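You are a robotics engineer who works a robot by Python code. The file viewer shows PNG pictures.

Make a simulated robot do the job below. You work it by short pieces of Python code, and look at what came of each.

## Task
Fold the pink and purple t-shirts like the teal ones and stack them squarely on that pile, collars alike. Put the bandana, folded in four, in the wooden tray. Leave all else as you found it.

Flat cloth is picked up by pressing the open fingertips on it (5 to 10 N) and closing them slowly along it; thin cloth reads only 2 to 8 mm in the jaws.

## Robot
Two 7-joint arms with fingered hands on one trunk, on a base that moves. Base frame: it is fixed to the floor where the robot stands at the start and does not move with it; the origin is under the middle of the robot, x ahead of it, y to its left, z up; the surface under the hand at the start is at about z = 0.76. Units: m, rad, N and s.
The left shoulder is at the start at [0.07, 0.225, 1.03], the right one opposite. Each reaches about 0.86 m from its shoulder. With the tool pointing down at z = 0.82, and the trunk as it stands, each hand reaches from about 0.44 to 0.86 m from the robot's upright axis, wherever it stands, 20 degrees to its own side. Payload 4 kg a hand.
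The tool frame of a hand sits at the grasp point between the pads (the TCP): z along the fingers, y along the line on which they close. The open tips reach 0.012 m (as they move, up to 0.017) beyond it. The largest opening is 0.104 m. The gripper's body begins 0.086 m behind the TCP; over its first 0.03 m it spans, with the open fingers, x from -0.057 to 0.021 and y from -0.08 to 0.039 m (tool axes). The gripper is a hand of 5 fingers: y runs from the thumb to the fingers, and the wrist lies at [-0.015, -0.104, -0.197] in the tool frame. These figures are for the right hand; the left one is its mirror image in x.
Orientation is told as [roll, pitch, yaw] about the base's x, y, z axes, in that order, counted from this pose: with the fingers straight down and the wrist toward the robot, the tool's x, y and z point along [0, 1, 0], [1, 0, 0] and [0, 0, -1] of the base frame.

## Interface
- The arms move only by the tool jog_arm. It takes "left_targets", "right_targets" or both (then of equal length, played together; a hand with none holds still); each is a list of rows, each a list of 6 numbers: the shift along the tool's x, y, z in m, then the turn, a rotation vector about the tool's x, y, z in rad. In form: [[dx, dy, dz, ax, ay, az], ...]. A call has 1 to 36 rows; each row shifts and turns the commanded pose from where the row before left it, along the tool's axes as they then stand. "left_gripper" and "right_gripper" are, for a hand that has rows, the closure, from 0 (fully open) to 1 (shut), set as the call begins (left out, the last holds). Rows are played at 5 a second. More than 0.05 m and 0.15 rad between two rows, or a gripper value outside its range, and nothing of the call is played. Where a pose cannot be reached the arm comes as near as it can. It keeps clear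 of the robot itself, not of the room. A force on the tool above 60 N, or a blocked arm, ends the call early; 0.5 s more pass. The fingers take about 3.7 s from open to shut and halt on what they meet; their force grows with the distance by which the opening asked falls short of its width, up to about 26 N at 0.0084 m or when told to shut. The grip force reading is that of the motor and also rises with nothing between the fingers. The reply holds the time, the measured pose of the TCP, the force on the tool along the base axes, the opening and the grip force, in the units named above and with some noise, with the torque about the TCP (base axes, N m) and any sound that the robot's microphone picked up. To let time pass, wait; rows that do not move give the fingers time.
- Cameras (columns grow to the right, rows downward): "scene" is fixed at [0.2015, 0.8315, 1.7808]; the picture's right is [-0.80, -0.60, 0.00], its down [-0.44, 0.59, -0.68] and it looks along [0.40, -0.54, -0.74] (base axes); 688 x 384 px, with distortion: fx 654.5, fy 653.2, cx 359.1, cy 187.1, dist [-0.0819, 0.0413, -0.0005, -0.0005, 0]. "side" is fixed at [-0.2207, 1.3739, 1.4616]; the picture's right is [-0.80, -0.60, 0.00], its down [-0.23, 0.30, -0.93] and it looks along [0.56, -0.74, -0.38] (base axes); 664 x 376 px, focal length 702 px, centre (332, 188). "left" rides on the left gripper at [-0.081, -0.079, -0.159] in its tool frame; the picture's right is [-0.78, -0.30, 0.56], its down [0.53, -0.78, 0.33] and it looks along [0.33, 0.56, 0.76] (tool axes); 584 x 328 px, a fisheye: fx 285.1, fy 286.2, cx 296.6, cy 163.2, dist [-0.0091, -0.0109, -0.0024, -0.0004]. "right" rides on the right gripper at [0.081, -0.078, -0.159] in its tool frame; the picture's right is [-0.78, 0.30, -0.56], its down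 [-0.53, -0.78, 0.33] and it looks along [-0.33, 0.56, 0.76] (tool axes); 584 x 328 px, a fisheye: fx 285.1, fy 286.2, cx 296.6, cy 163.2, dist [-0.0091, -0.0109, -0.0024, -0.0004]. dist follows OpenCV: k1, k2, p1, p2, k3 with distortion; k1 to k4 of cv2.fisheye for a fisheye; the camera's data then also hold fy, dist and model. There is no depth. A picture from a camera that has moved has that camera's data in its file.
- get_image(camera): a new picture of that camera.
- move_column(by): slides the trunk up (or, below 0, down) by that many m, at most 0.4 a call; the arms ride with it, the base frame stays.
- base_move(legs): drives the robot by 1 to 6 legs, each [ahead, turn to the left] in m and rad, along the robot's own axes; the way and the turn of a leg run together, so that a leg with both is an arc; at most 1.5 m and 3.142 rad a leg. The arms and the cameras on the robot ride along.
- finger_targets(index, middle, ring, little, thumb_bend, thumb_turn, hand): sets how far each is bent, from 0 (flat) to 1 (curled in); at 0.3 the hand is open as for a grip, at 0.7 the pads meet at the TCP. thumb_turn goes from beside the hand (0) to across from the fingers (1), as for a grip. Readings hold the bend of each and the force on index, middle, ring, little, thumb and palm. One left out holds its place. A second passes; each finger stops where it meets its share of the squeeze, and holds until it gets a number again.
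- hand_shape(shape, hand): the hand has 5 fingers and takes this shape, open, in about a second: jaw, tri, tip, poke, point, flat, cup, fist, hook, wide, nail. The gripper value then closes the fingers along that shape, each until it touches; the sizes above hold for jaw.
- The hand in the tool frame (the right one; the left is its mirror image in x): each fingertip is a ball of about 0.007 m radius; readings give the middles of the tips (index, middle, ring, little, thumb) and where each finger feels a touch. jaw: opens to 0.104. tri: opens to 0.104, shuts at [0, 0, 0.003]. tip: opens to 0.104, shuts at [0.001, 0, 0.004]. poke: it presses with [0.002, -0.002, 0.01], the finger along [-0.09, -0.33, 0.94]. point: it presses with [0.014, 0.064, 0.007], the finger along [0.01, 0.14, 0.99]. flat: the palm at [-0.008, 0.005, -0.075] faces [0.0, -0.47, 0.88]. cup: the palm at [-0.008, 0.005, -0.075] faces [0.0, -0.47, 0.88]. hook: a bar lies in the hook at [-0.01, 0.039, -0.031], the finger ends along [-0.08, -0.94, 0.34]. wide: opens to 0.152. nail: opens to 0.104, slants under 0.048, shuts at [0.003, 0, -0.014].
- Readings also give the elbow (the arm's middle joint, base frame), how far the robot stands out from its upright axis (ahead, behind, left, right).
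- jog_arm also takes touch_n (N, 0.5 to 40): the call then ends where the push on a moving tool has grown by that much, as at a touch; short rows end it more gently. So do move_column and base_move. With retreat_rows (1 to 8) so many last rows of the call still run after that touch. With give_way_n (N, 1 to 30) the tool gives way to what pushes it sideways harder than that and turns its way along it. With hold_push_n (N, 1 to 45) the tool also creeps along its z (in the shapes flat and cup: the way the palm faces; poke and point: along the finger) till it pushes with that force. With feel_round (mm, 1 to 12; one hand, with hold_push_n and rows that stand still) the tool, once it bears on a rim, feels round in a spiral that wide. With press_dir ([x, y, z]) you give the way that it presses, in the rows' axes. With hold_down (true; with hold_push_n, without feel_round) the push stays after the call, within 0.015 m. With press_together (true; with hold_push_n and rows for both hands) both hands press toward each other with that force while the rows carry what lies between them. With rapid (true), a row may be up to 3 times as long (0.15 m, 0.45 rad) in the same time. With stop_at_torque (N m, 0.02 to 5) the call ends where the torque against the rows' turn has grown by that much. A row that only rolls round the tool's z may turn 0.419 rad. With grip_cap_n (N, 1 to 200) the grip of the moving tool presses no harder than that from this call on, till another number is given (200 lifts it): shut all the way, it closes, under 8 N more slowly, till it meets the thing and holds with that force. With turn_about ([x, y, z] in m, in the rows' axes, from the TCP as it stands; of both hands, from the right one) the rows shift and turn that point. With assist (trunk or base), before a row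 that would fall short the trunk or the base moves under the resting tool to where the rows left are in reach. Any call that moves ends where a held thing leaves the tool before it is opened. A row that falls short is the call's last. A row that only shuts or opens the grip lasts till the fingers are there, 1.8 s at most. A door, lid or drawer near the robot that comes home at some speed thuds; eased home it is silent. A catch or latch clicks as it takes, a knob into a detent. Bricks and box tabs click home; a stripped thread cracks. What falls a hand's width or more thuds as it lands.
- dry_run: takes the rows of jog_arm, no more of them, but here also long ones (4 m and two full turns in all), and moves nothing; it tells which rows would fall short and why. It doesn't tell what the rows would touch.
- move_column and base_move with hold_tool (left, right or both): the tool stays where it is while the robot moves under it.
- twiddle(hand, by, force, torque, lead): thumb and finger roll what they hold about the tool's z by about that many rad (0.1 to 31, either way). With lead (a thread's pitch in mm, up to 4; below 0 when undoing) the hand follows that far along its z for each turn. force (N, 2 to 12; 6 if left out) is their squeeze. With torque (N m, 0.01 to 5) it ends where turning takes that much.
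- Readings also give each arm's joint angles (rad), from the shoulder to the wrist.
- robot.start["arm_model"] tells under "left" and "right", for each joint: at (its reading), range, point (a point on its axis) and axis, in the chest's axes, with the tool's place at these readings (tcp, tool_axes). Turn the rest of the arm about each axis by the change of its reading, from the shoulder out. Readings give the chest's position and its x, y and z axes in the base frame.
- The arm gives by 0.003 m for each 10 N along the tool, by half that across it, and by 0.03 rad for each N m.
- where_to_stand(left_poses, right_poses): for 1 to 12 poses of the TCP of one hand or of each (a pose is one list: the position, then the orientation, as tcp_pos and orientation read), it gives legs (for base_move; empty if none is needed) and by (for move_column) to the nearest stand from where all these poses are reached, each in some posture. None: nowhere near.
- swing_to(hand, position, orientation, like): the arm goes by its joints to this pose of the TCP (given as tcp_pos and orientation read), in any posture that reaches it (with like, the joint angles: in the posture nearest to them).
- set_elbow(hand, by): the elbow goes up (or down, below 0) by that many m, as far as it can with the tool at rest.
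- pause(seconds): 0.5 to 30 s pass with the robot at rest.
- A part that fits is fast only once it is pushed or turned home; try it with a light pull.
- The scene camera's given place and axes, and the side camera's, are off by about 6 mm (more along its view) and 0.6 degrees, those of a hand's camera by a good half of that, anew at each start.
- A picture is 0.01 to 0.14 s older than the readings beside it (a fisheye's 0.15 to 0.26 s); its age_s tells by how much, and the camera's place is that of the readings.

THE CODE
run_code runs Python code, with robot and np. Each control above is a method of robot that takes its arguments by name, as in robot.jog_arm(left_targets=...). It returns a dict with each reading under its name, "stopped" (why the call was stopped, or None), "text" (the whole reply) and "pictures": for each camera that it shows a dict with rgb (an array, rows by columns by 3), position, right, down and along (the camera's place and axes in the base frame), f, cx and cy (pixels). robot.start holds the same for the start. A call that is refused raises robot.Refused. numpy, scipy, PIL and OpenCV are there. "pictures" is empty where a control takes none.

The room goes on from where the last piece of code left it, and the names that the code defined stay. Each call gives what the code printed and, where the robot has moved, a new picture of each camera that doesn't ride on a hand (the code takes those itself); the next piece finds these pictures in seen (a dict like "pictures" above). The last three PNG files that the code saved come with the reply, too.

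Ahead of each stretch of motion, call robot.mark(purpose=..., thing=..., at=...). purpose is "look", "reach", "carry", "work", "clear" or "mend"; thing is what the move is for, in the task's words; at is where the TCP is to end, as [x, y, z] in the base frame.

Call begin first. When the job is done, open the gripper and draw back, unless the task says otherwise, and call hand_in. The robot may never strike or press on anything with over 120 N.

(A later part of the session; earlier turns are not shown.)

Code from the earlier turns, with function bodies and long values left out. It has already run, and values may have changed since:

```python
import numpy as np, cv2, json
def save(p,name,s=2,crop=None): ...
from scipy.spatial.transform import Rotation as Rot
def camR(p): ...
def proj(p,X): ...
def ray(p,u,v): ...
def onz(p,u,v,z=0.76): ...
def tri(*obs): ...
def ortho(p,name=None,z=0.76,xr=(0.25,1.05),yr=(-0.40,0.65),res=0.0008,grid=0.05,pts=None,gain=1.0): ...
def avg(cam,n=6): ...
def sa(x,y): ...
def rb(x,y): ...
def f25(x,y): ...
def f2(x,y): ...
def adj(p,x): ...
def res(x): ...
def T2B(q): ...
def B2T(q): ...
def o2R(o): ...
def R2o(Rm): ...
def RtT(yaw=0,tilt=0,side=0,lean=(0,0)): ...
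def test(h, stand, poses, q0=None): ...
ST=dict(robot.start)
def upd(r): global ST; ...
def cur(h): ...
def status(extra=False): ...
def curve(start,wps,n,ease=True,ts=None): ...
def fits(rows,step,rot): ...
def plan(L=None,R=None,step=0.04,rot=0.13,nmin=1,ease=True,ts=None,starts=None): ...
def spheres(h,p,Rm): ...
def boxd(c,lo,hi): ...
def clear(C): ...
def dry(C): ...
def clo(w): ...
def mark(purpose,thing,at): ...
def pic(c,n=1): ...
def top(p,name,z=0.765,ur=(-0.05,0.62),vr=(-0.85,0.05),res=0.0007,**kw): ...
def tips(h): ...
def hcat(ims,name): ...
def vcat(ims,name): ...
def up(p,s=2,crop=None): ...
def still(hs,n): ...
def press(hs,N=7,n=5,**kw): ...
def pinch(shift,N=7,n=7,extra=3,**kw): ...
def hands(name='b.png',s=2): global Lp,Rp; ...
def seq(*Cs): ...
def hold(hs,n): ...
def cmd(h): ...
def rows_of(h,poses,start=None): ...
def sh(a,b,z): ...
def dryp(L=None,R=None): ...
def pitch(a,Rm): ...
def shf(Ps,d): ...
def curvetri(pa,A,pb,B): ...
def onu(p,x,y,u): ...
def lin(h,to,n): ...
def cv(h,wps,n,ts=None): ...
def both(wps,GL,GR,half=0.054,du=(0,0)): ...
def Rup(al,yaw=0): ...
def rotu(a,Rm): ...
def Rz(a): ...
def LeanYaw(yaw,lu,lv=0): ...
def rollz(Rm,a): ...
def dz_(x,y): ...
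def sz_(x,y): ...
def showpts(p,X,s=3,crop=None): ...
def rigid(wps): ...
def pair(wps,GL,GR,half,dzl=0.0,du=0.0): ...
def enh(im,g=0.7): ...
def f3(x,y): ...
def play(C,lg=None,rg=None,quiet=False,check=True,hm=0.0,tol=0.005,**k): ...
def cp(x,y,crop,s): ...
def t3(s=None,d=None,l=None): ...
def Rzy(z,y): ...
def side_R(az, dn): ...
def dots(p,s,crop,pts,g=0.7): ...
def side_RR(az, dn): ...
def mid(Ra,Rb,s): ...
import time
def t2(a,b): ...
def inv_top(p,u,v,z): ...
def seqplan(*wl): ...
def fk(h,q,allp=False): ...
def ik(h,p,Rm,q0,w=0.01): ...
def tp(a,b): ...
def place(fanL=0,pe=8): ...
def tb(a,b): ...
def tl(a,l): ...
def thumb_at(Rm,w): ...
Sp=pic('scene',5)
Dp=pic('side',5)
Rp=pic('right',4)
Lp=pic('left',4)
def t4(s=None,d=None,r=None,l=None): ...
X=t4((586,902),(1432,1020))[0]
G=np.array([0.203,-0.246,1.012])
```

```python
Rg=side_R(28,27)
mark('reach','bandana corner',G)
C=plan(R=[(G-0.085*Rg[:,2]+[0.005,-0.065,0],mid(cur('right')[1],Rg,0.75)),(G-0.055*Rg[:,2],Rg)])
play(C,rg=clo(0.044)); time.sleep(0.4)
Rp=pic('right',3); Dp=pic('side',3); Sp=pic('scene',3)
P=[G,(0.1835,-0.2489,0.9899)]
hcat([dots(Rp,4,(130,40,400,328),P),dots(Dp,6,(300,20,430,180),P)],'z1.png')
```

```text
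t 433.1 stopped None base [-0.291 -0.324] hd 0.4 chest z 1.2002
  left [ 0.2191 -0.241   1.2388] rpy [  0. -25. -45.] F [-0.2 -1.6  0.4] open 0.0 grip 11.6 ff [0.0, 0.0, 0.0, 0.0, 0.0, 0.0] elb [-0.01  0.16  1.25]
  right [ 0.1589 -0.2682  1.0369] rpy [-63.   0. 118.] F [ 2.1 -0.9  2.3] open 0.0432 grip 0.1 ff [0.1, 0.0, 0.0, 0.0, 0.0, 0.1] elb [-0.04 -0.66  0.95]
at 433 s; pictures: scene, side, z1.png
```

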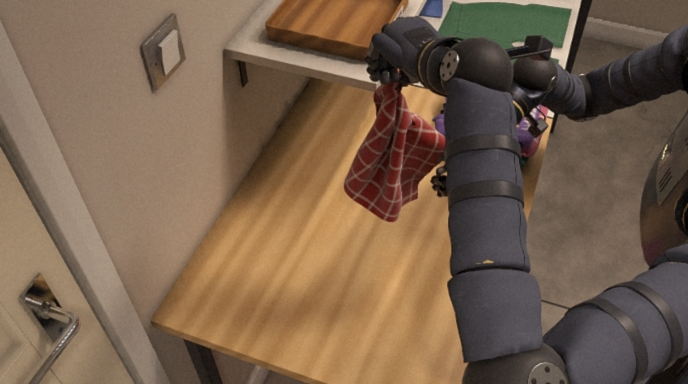

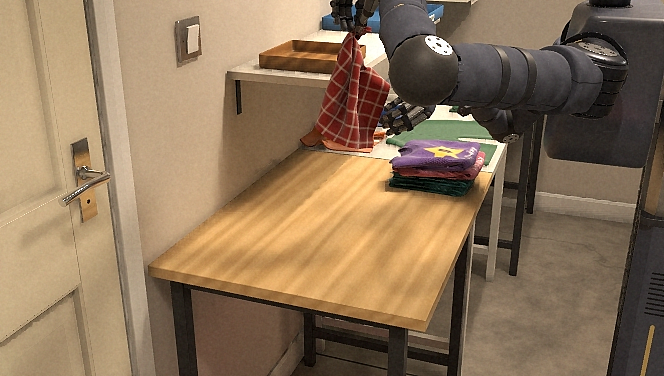

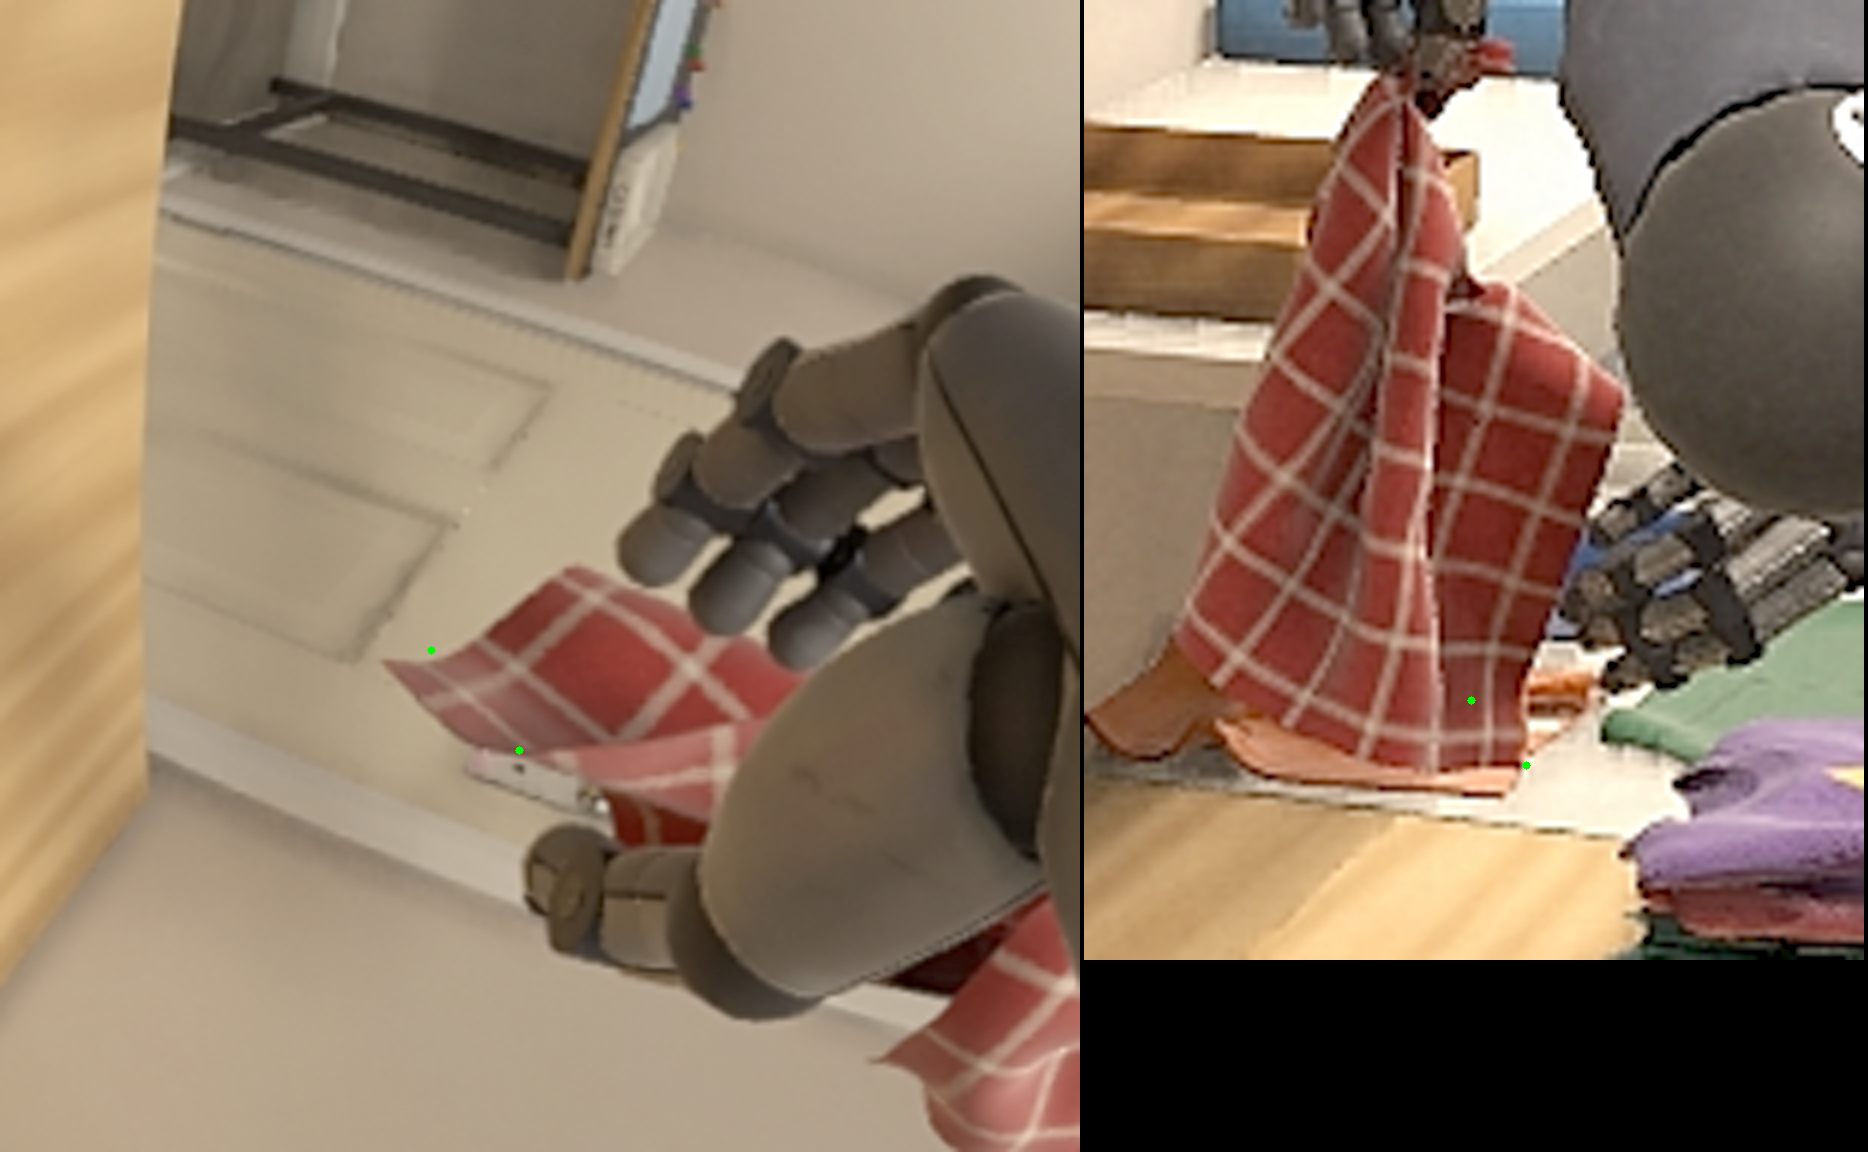

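```python
def t5(d,r): return tri((Dp,)+cp(d[0]-1084,d[1],(300,20),6),(Rp,)+cp(*r,(130,40),4))
print('corner',t5((1521,766),(382,660)))
print('cross1',t5((1487,741),(467,697)),t5((1487,741),(512,662)))
print('edge1',t5((1528,653),(565,755)))
hcat([enh(up(Rp,9,(215,165,325,265)),0.8),enh(up(Dp,14,(345,105,400,160)),0.7)],'z2.png')
```

```text
corner (array([ 0.1863, -0.2558,  0.9844]), [0.0026, 0.0026])
cross1 (array([ 0.1962, -0.244 ,  0.9984]), [0.0002, 0.0002]) (array([ 0.1925, -0.2318,  1.0033]), [0.0004, 0.0004])
edge1 (array([ 0.187 , -0.261 ,  1.0245]), [0.0019, 0.0019])
at 433 s; pictures: z2.png
```

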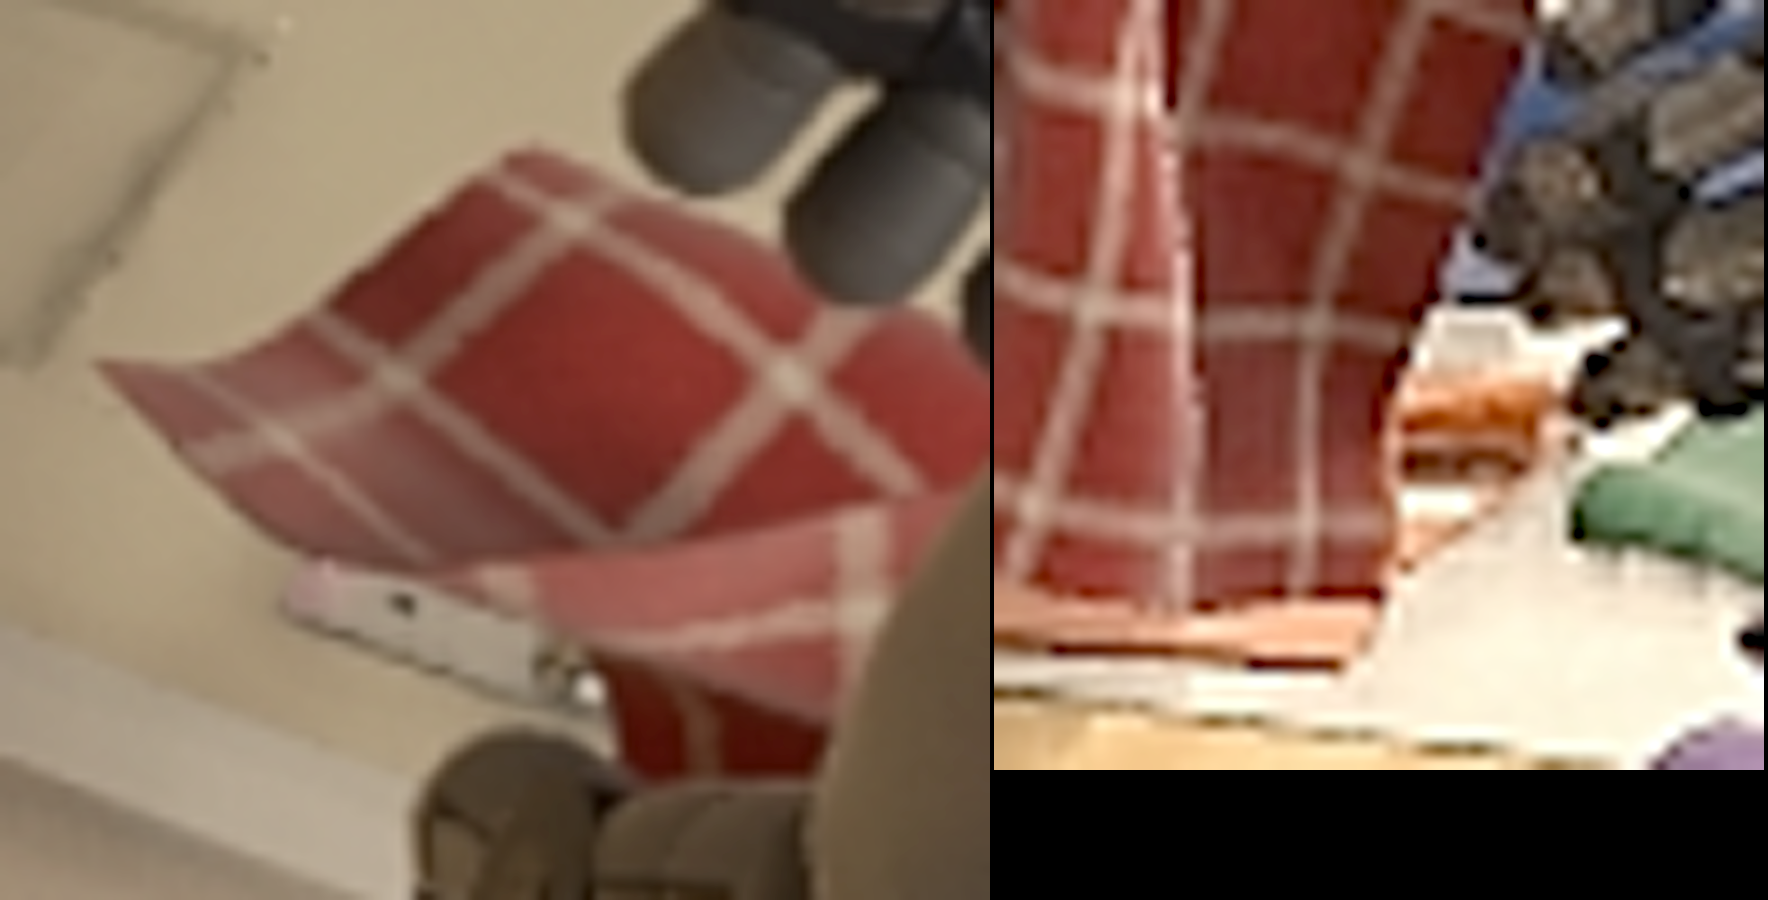

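```python
G=np.array([0.201,-0.245,1.008])
play(plan(R=[(G-0.028*Rg[:,2],Rg),(G,Rg)],nmin=5),quiet=True)
play(hold(['right'],9),rg=1.0,check=False); print(ST['right_fingertips'])
Rp=pic('right',2); Dp=pic('side',2)
hcat([enh(up(Rp,4,(130,90,400,328))),enh(up(Dp,6,(300,20,430,180)))],'z1.png')
```

```text
t 438.9 stopped None base [-0.291 -0.324] hd 0.4 chest z 1.2001
  left [ 0.219  -0.2412  1.2388] rpy [  0. -25. -45.] F [-0.5 -2.   0.6] open 0.0 grip 11.5 ff [0.1, 0.1, 0.0, 0.0, 0.1, 0.0] elb [-0.01  0.16  1.25]
  right [ 0.2015 -0.2459  1.0077] rpy [-63.  -0. 118.] F [ 1.8 -1.2  1.2] open 0.0 grip 26.0 ff [0.0, 0.0, 0.1, 0.1, 0.0, 0.0] elb [-0.03 -0.65  0.94]
[[0.0063, 0.0054, 0.0047], [-0.0101, 0.0007, 0.0057], [-0.0265, -0.0011, 0.0002], [-0.0427, 0.001, -0.0122], [0.0003, -0.0055, 0.0036]]
at 439 s; pictures: scene, side, z1.png
```

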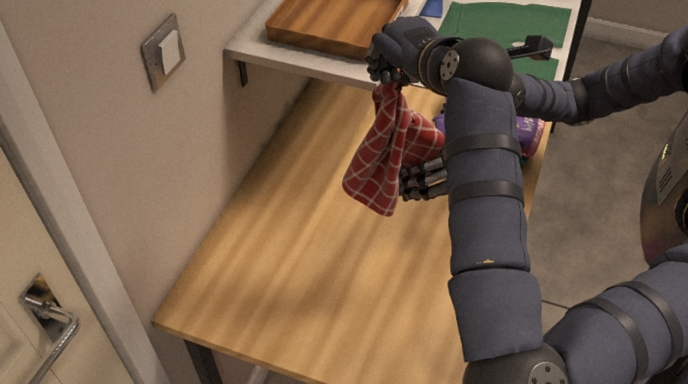

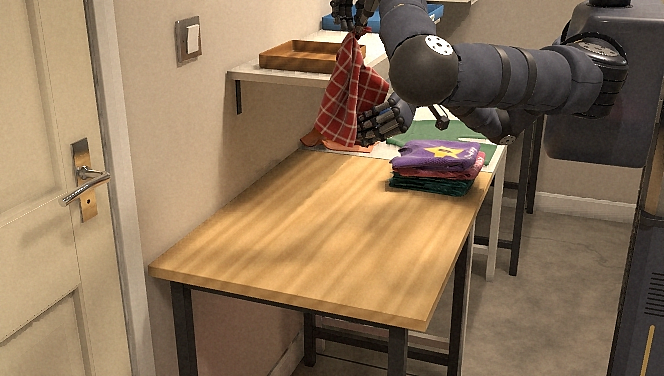

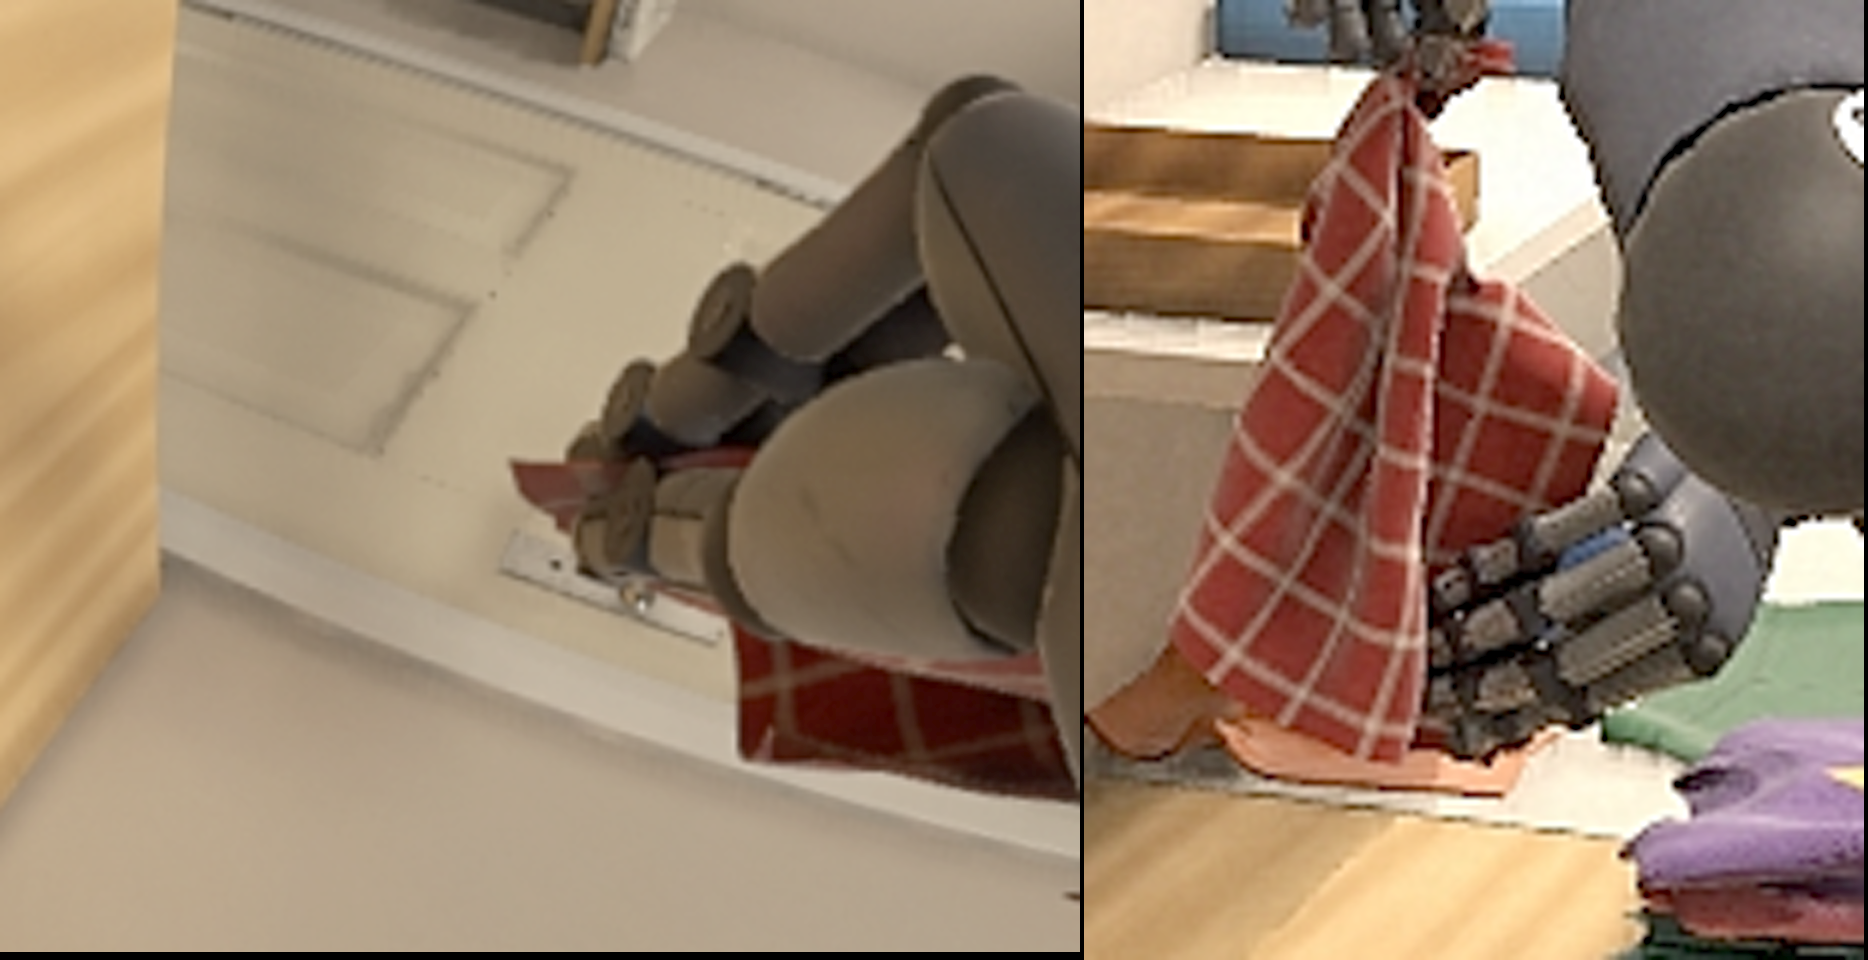

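```python
Rl0=cur('left')[1]; Rr0=cur('right')[1]
RL1=mid(RtT(-60,30),side_R(-95,30),0.5); RR1=LeanYaw(125,28)
C1=plan(L=[((0.27,-0.18,1.19),mid(Rl0,RL1,0.5)),((0.27,-0.18,1.10),RL1)],R=[((0.17,-0.28,1.09),mid(Rr0,RR1,0.5)),((0.16,-0.30,1.20),RR1)],nmin=11)
st={h:C1[h][-1] for h in C1}
Ca={'left':[(st['left'][0]+[0,0.002*i,-0.002*i],RL1) for i in (1,2,3)],'right':[st['right']]*3}
C2=plan(L=[((0.27,-0.11,1.08),mid(RL1,side_R(-105,22),0.5)),((0.25,-0.07,1.03),side_R(-105,22))],R=[((0.165,-0.29,1.23),LeanYaw(135,30)),((0.17,-0.28,1.25),LeanYaw(142,32))],starts={h:Ca[h][-1] for h in Ca},nmin=8)
print(clear(C1),clear(C2),max(np.linalg.norm(a[0]-b[0]) for a,b in zip(C1['left'],C1['right'])))
al=seq(C1,Ca,C2); t=dryp(al['left'],al['right']); print(t)
assert t.startswith('every')
mark('work','bandana: hang it by one corner',(0.17,-0.28,1.25))
play(C1,quiet=True); play(seq(Ca,C2),lg=clo(0.044)); time.sleep(2)
Sp=pic('scene',3); Dp=pic('side',3); Lp=pic('left',2)
vcat([up(Lp,2),np.hstack([enh(up(Sp,3,(250,0,520,300))),enh(up(Dp,3,(230,0,480,300)))])],'z1.png')
```

```text
{'left': {'shelf': np.float64(0.197), 'wall': np.float64(0.249), 'table': np.float64(0.346)}, 'right': {'shelf': np.float64(0.131), 'wall': np.float64(0.401), 'table': np.float64(0.235)}, 'hands': np.float64(0.102)} {'left': {'shelf': np.float64(0.214), 'wall': np.float64(0.241), 'table': np.float64(0.238)}, 'right': {'shelf': np.float64(0.215), 'wall': np.float64(0.402), 'table': np.float64(0.443)}, 'hands': np.float64(0.126)} 0.22281797158917935
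every row is in reach
t 444.4 stopped None base [-0.291 -0.324] hd 0.4 chest z 1.2003
  left [ 0.2498 -0.0694  1.0307] rpy [-68.  -0. -15.] F [ 2.8 -3.1  1.8] open 0.0429 grip 0.0 ff [0.0, 0.1, 0.0, 0.0, 0.1, 0.0] elb [-0.1   0.2   1.13]
  right [ 0.1694 -0.2796  1.2505] rpy [-21.  25. 138.] F [ 0.3 -0.9  0.1] open 0.0 grip 25.6 ff [0.0, 0.0, 0.0, 0.0, 0.0, 0.0] elb [ 0.1  -0.59  1.3 ]
at 447 s; pictures: scene, side, z1.png
```

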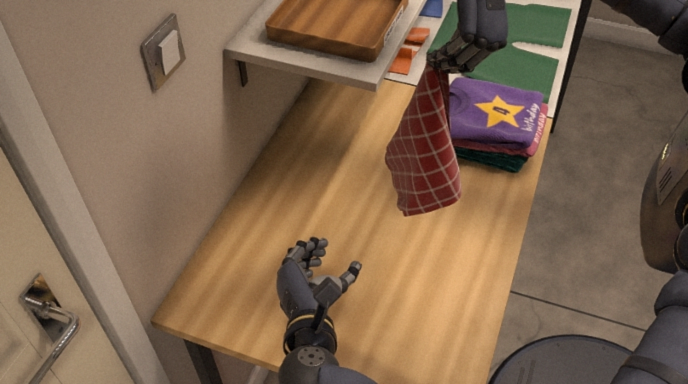

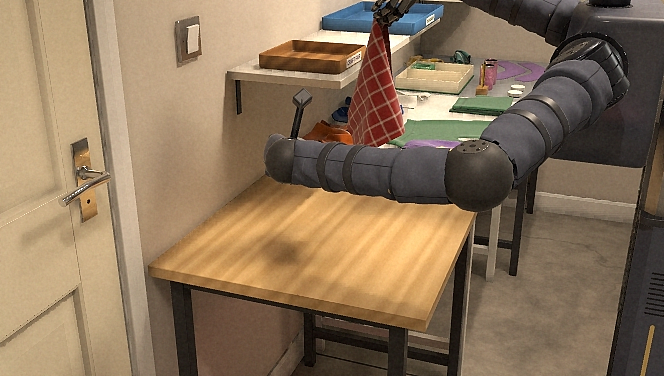

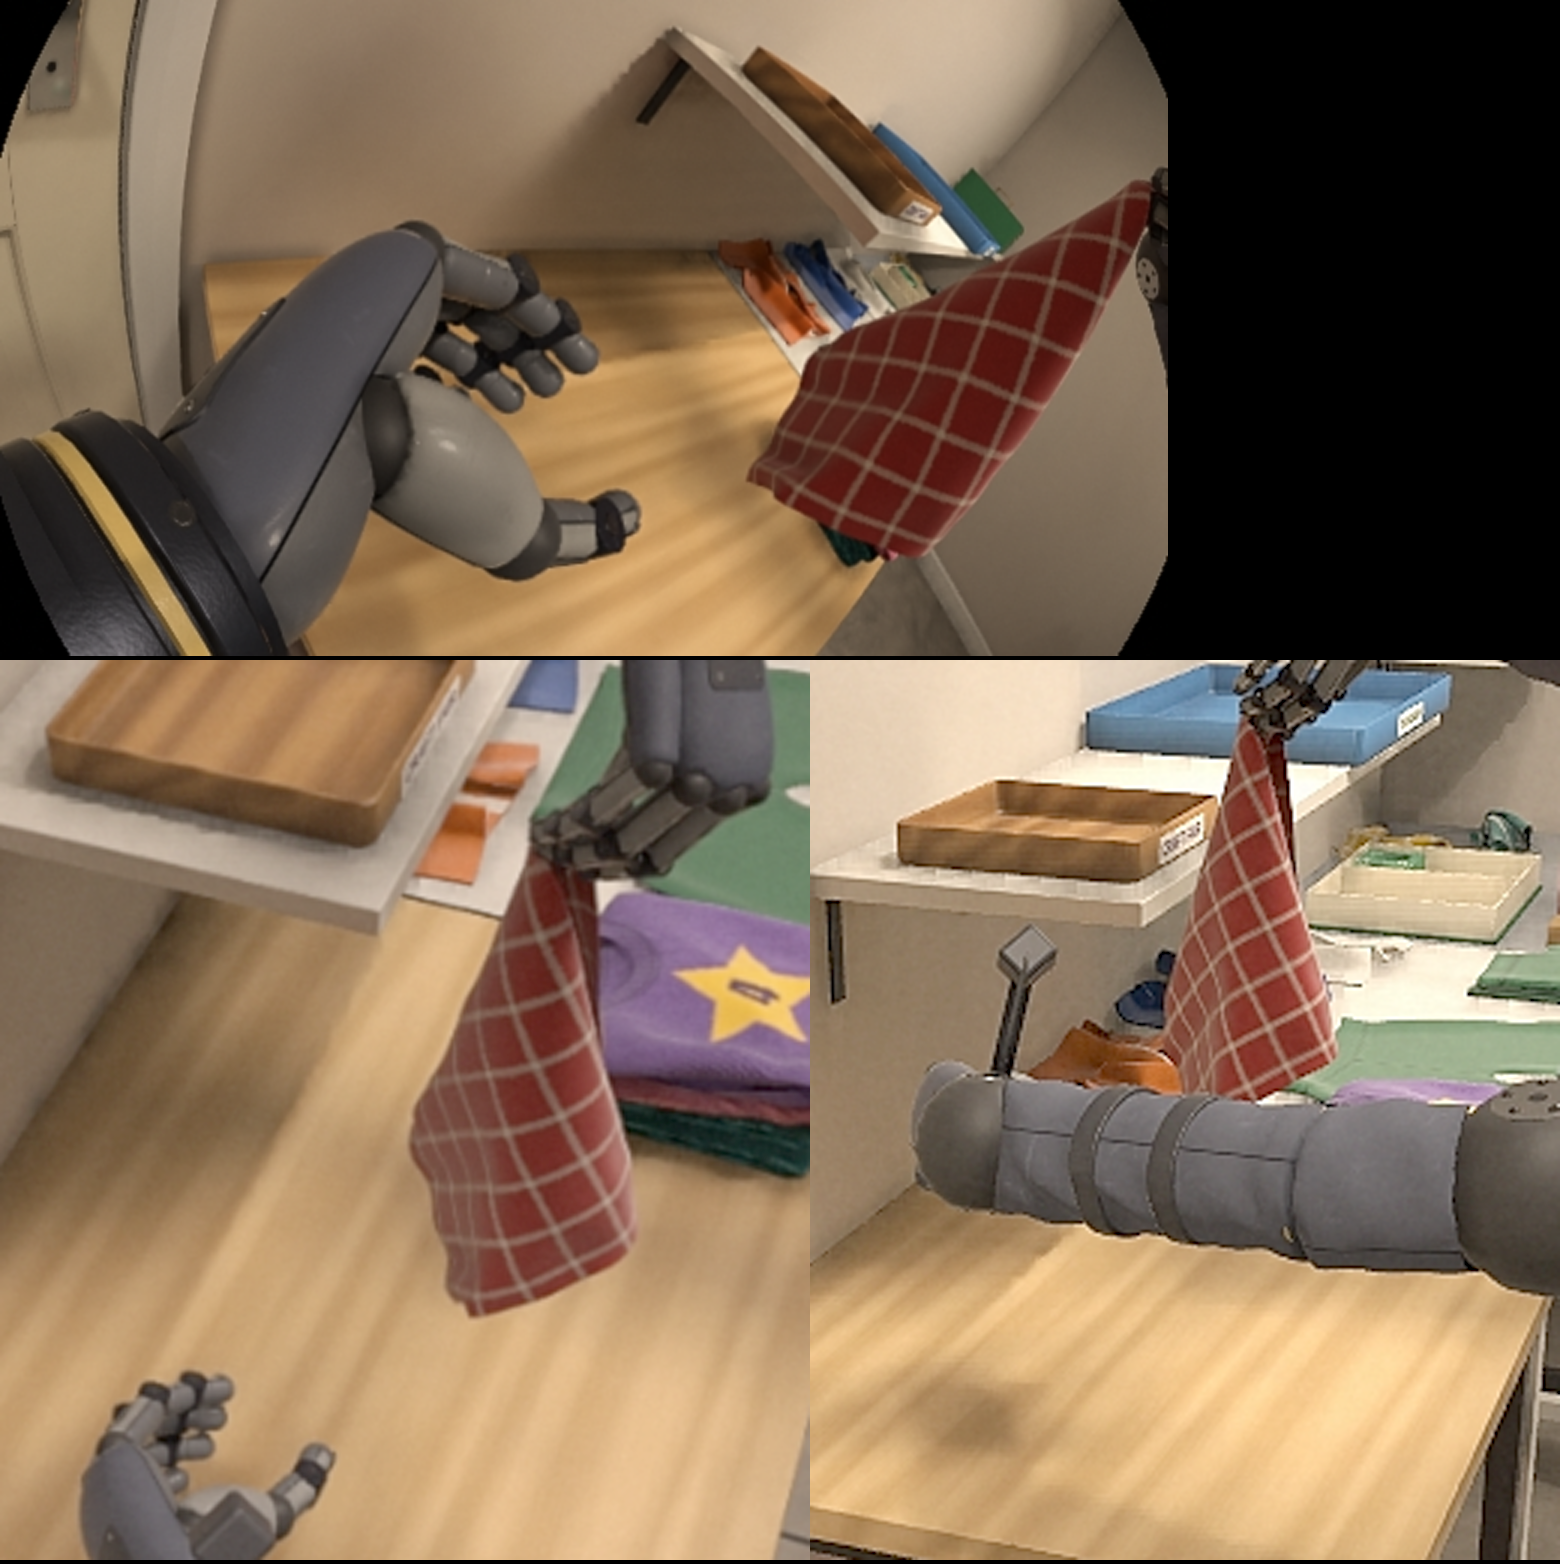

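```python
Rp=pic('right',3); Sp=pic('scene',4); Lp=pic('left',3)
vcat([enh(up(Rp,3,(0,0,450,328)))],'z1.png')
print('low',tri((Sp,250+472/3,(1317-660)/3),(Lp,748/2,480/2)))
print('far bulge',tri((Sp,250+412/3,(1140-660)/3),(Lp,805/2,360/2)),'near bulge',tri((Sp,250+633/3,(1250-660)/3),(Lp,925/2,553/2)))
```

```text
low (array([ 0.2052, -0.2458,  0.9417]), [0.0092, 0.0092])
far bulge (array([ 0.2567, -0.3024,  1.0029]), [0.0021, 0.0021]) near bulge (array([ 0.1146, -0.245 ,  1.0245]), [0.0008, 0.0008])
at 449 s; pictures: z1.png
```

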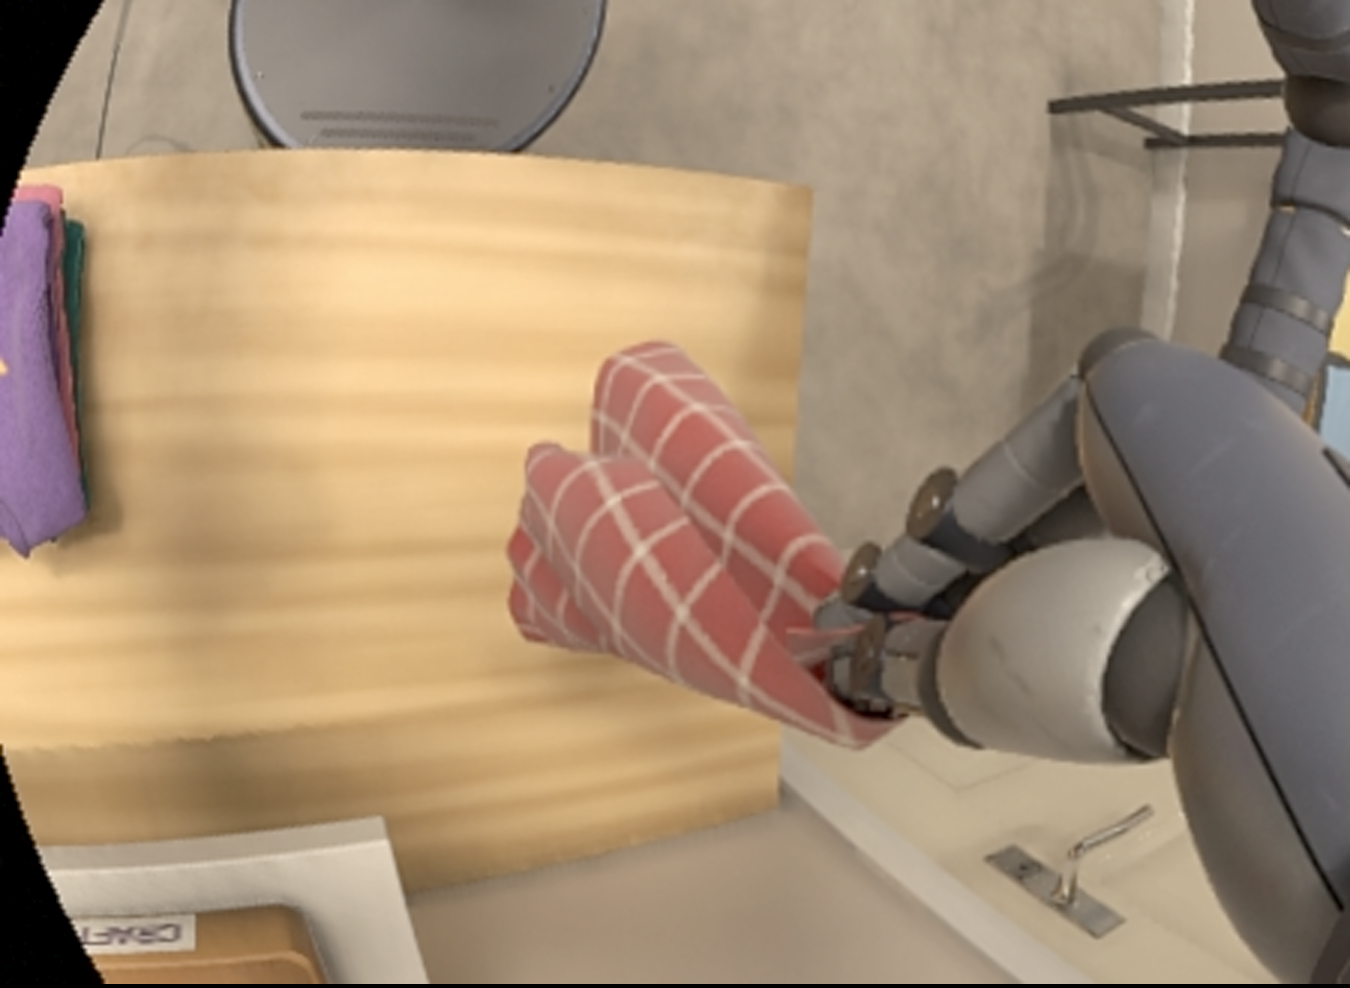

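```python
Rr0=cur('right')[1]; RRh=side_RR(92,22)
print(np.degrees(Rot.from_matrix(Rr0.T@RRh).magnitude()))
C=plan(L=[((0.21,-0.11,1.02),side_R(-98,22)),((0.17,-0.15,1.01),side_R(-92,22))],R=[((0.16,-0.34,1.24),LeanYaw(75,22,25)),((0.16,-0.39,1.21),RRh)],nmin=16)
print(len(C['left']),clear(C))
mark('work','bandana: hang it open',(0.16,-0.39,1.21))
play(C); status(True); time.sleep(2)
Sp=pic('scene',3); Dp=pic('side',3); Lp=pic('left',2); Rp=pic('right',1)
vcat([np.hstack([up(Lp,2),up(Rp,1)[:, :500].repeat(2,0)[:656]]),np.hstack([enh(up(Sp,3,(300,0,570,300))),enh(up(Dp,3,(260,0,510,300)))])],'z1.png')
```

```text
165.7380052578766
31 {'left': {'shelf': np.float64(0.265), 'wall': np.float64(0.261), 'table': np.float64(0.218)}, 'right': {'shelf': np.float64(0.126), 'wall': np.float64(0.355), 'table': np.float64(0.418)}, 'hands': np.float64(0.274)}
t 455.4 stopped None base [-0.291 -0.324] hd 0.4 chest z 1.2
  left [ 0.17   -0.1502  1.0102] rpy [-68.   0.  -2.] F [ 2.5 -1.4  0.2] open 0.0429 grip 0.0 ff [0.0, 0.0, 0.0, 0.0, 0.0, 0.1] elb [-0.16  0.22  1.15]
  right [ 0.1605 -0.3903  1.2092] rpy [68. -0.  2.] F [4.9 0.7 4.1] open 0.0 grip 26.4 ff [0.0, 0.0, 0.1, 0.0, 0.0, 0.0] elb [-0.07 -0.84  1.16]
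t 455.4 stopped None base [-0.291 -0.324] hd 0.4 chest z 1.2
  left [ 0.17   -0.1502  1.0102] rpy [-68.   0.  -2.] F [ 2.5 -1.4  0.2] open 0.0429 grip 0.0 ff [0.0, 0.0, 0.0, 0.0, 0.0, 0.1] elb [-0.16  0.22  1.15]
     q [0.723, 1.41, -1.101, 2.124, 2.505, -0.209, 0.033] tips [[-0.006, 0.0292, 0.0045], [0.0113, 0.0301, 0.0045], [0.0287, 0.0299, 0.0002], [0.0425, 0.0316, -0.0118], [0.0002, -0.03, 0.0028]]
  right [ 0.1605 -0.3903  1.2092] rpy [68. -0.  2.] F [4.9 0.7 4.1] open 0.0 grip 26.4 ff [0.0, 0.0, 0.1, 0.0, 0.0, 0.0] elb [-0.07 -0.84  1.16]
     q [1.197, 1.134, -0.871, 2.334, 1.34, -0.712, 1.689] tips [[0.0063, 0.0062, 0.0051], [-0.0104, 0.0023, 0.0059], [-0.0263, -0.0008, 0.001], [-0.0427, 0.001, -0.0122], [0.0008, -0.0015, 0.0044]]
at 458 s; pictures: scene, side, z1.png
```

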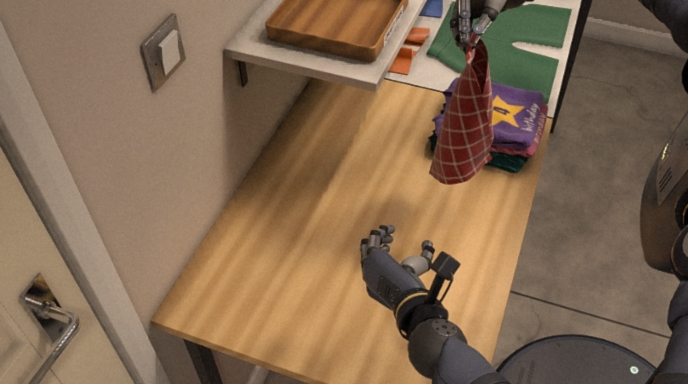

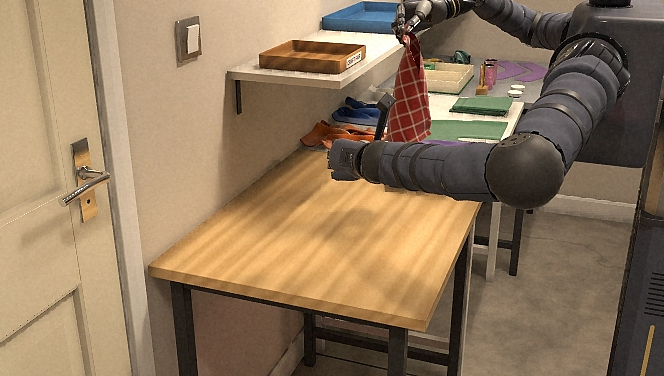

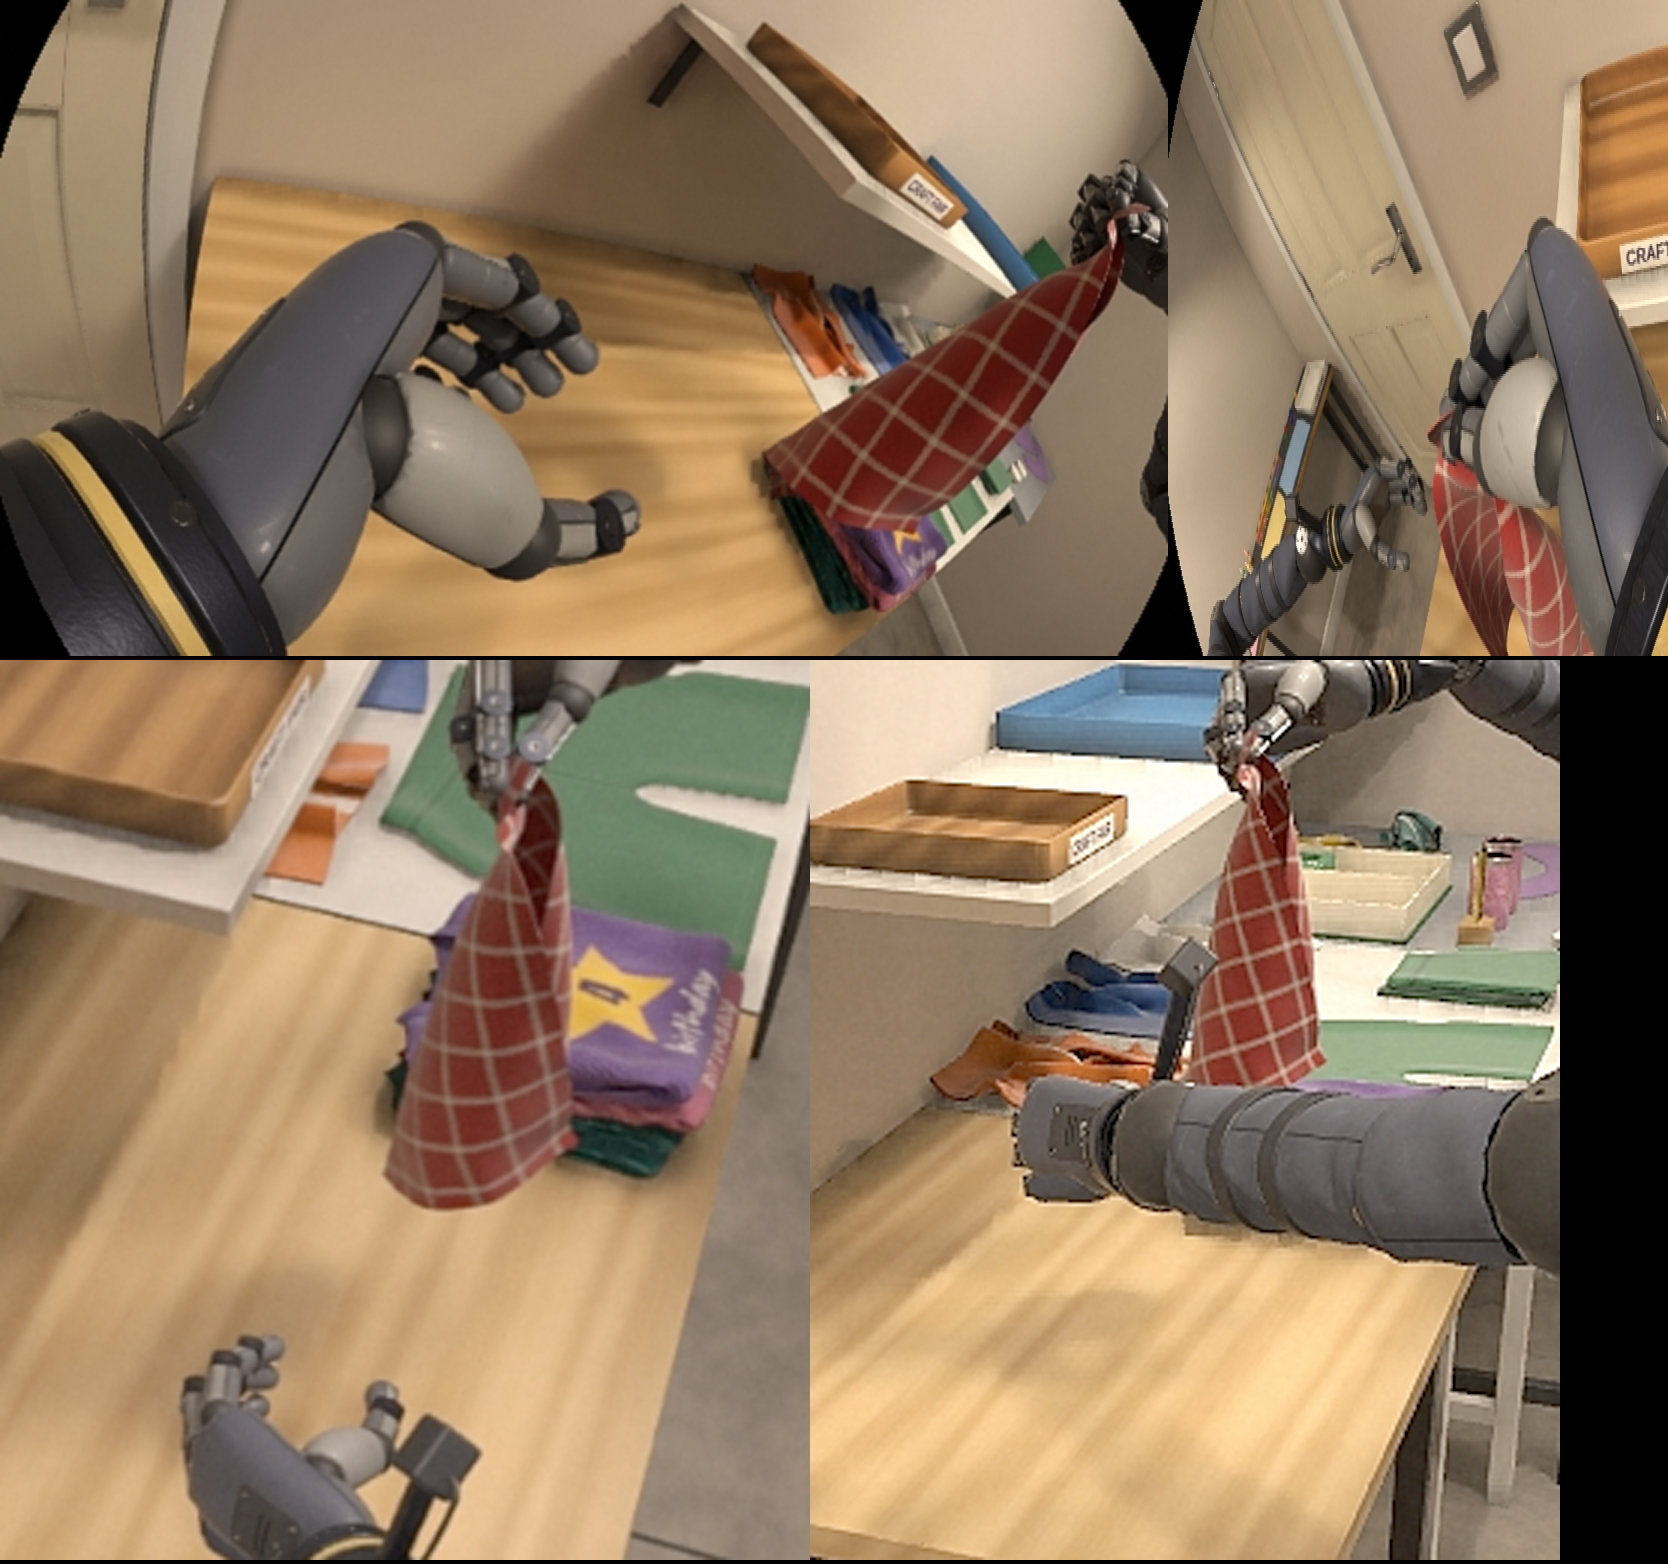

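```python
Sp=pic('scene',5); Dp=pic('side',5); Lp=pic('left',4); Rp=pic('right',3)
hcat([enh(up(Sp,8,(425,110,505,195)),0.7),enh(up(Dp,10,(380,90,440,155)),0.7),enh(up(Lp,5,(370,160,510,290)),0.7)],'z2.png')
vcat([enh(up(Rp,4,(130,160,450,328)),0.7)],'z1.png')
```

```text
at 461 s; pictures: z2.png, z1.png
```

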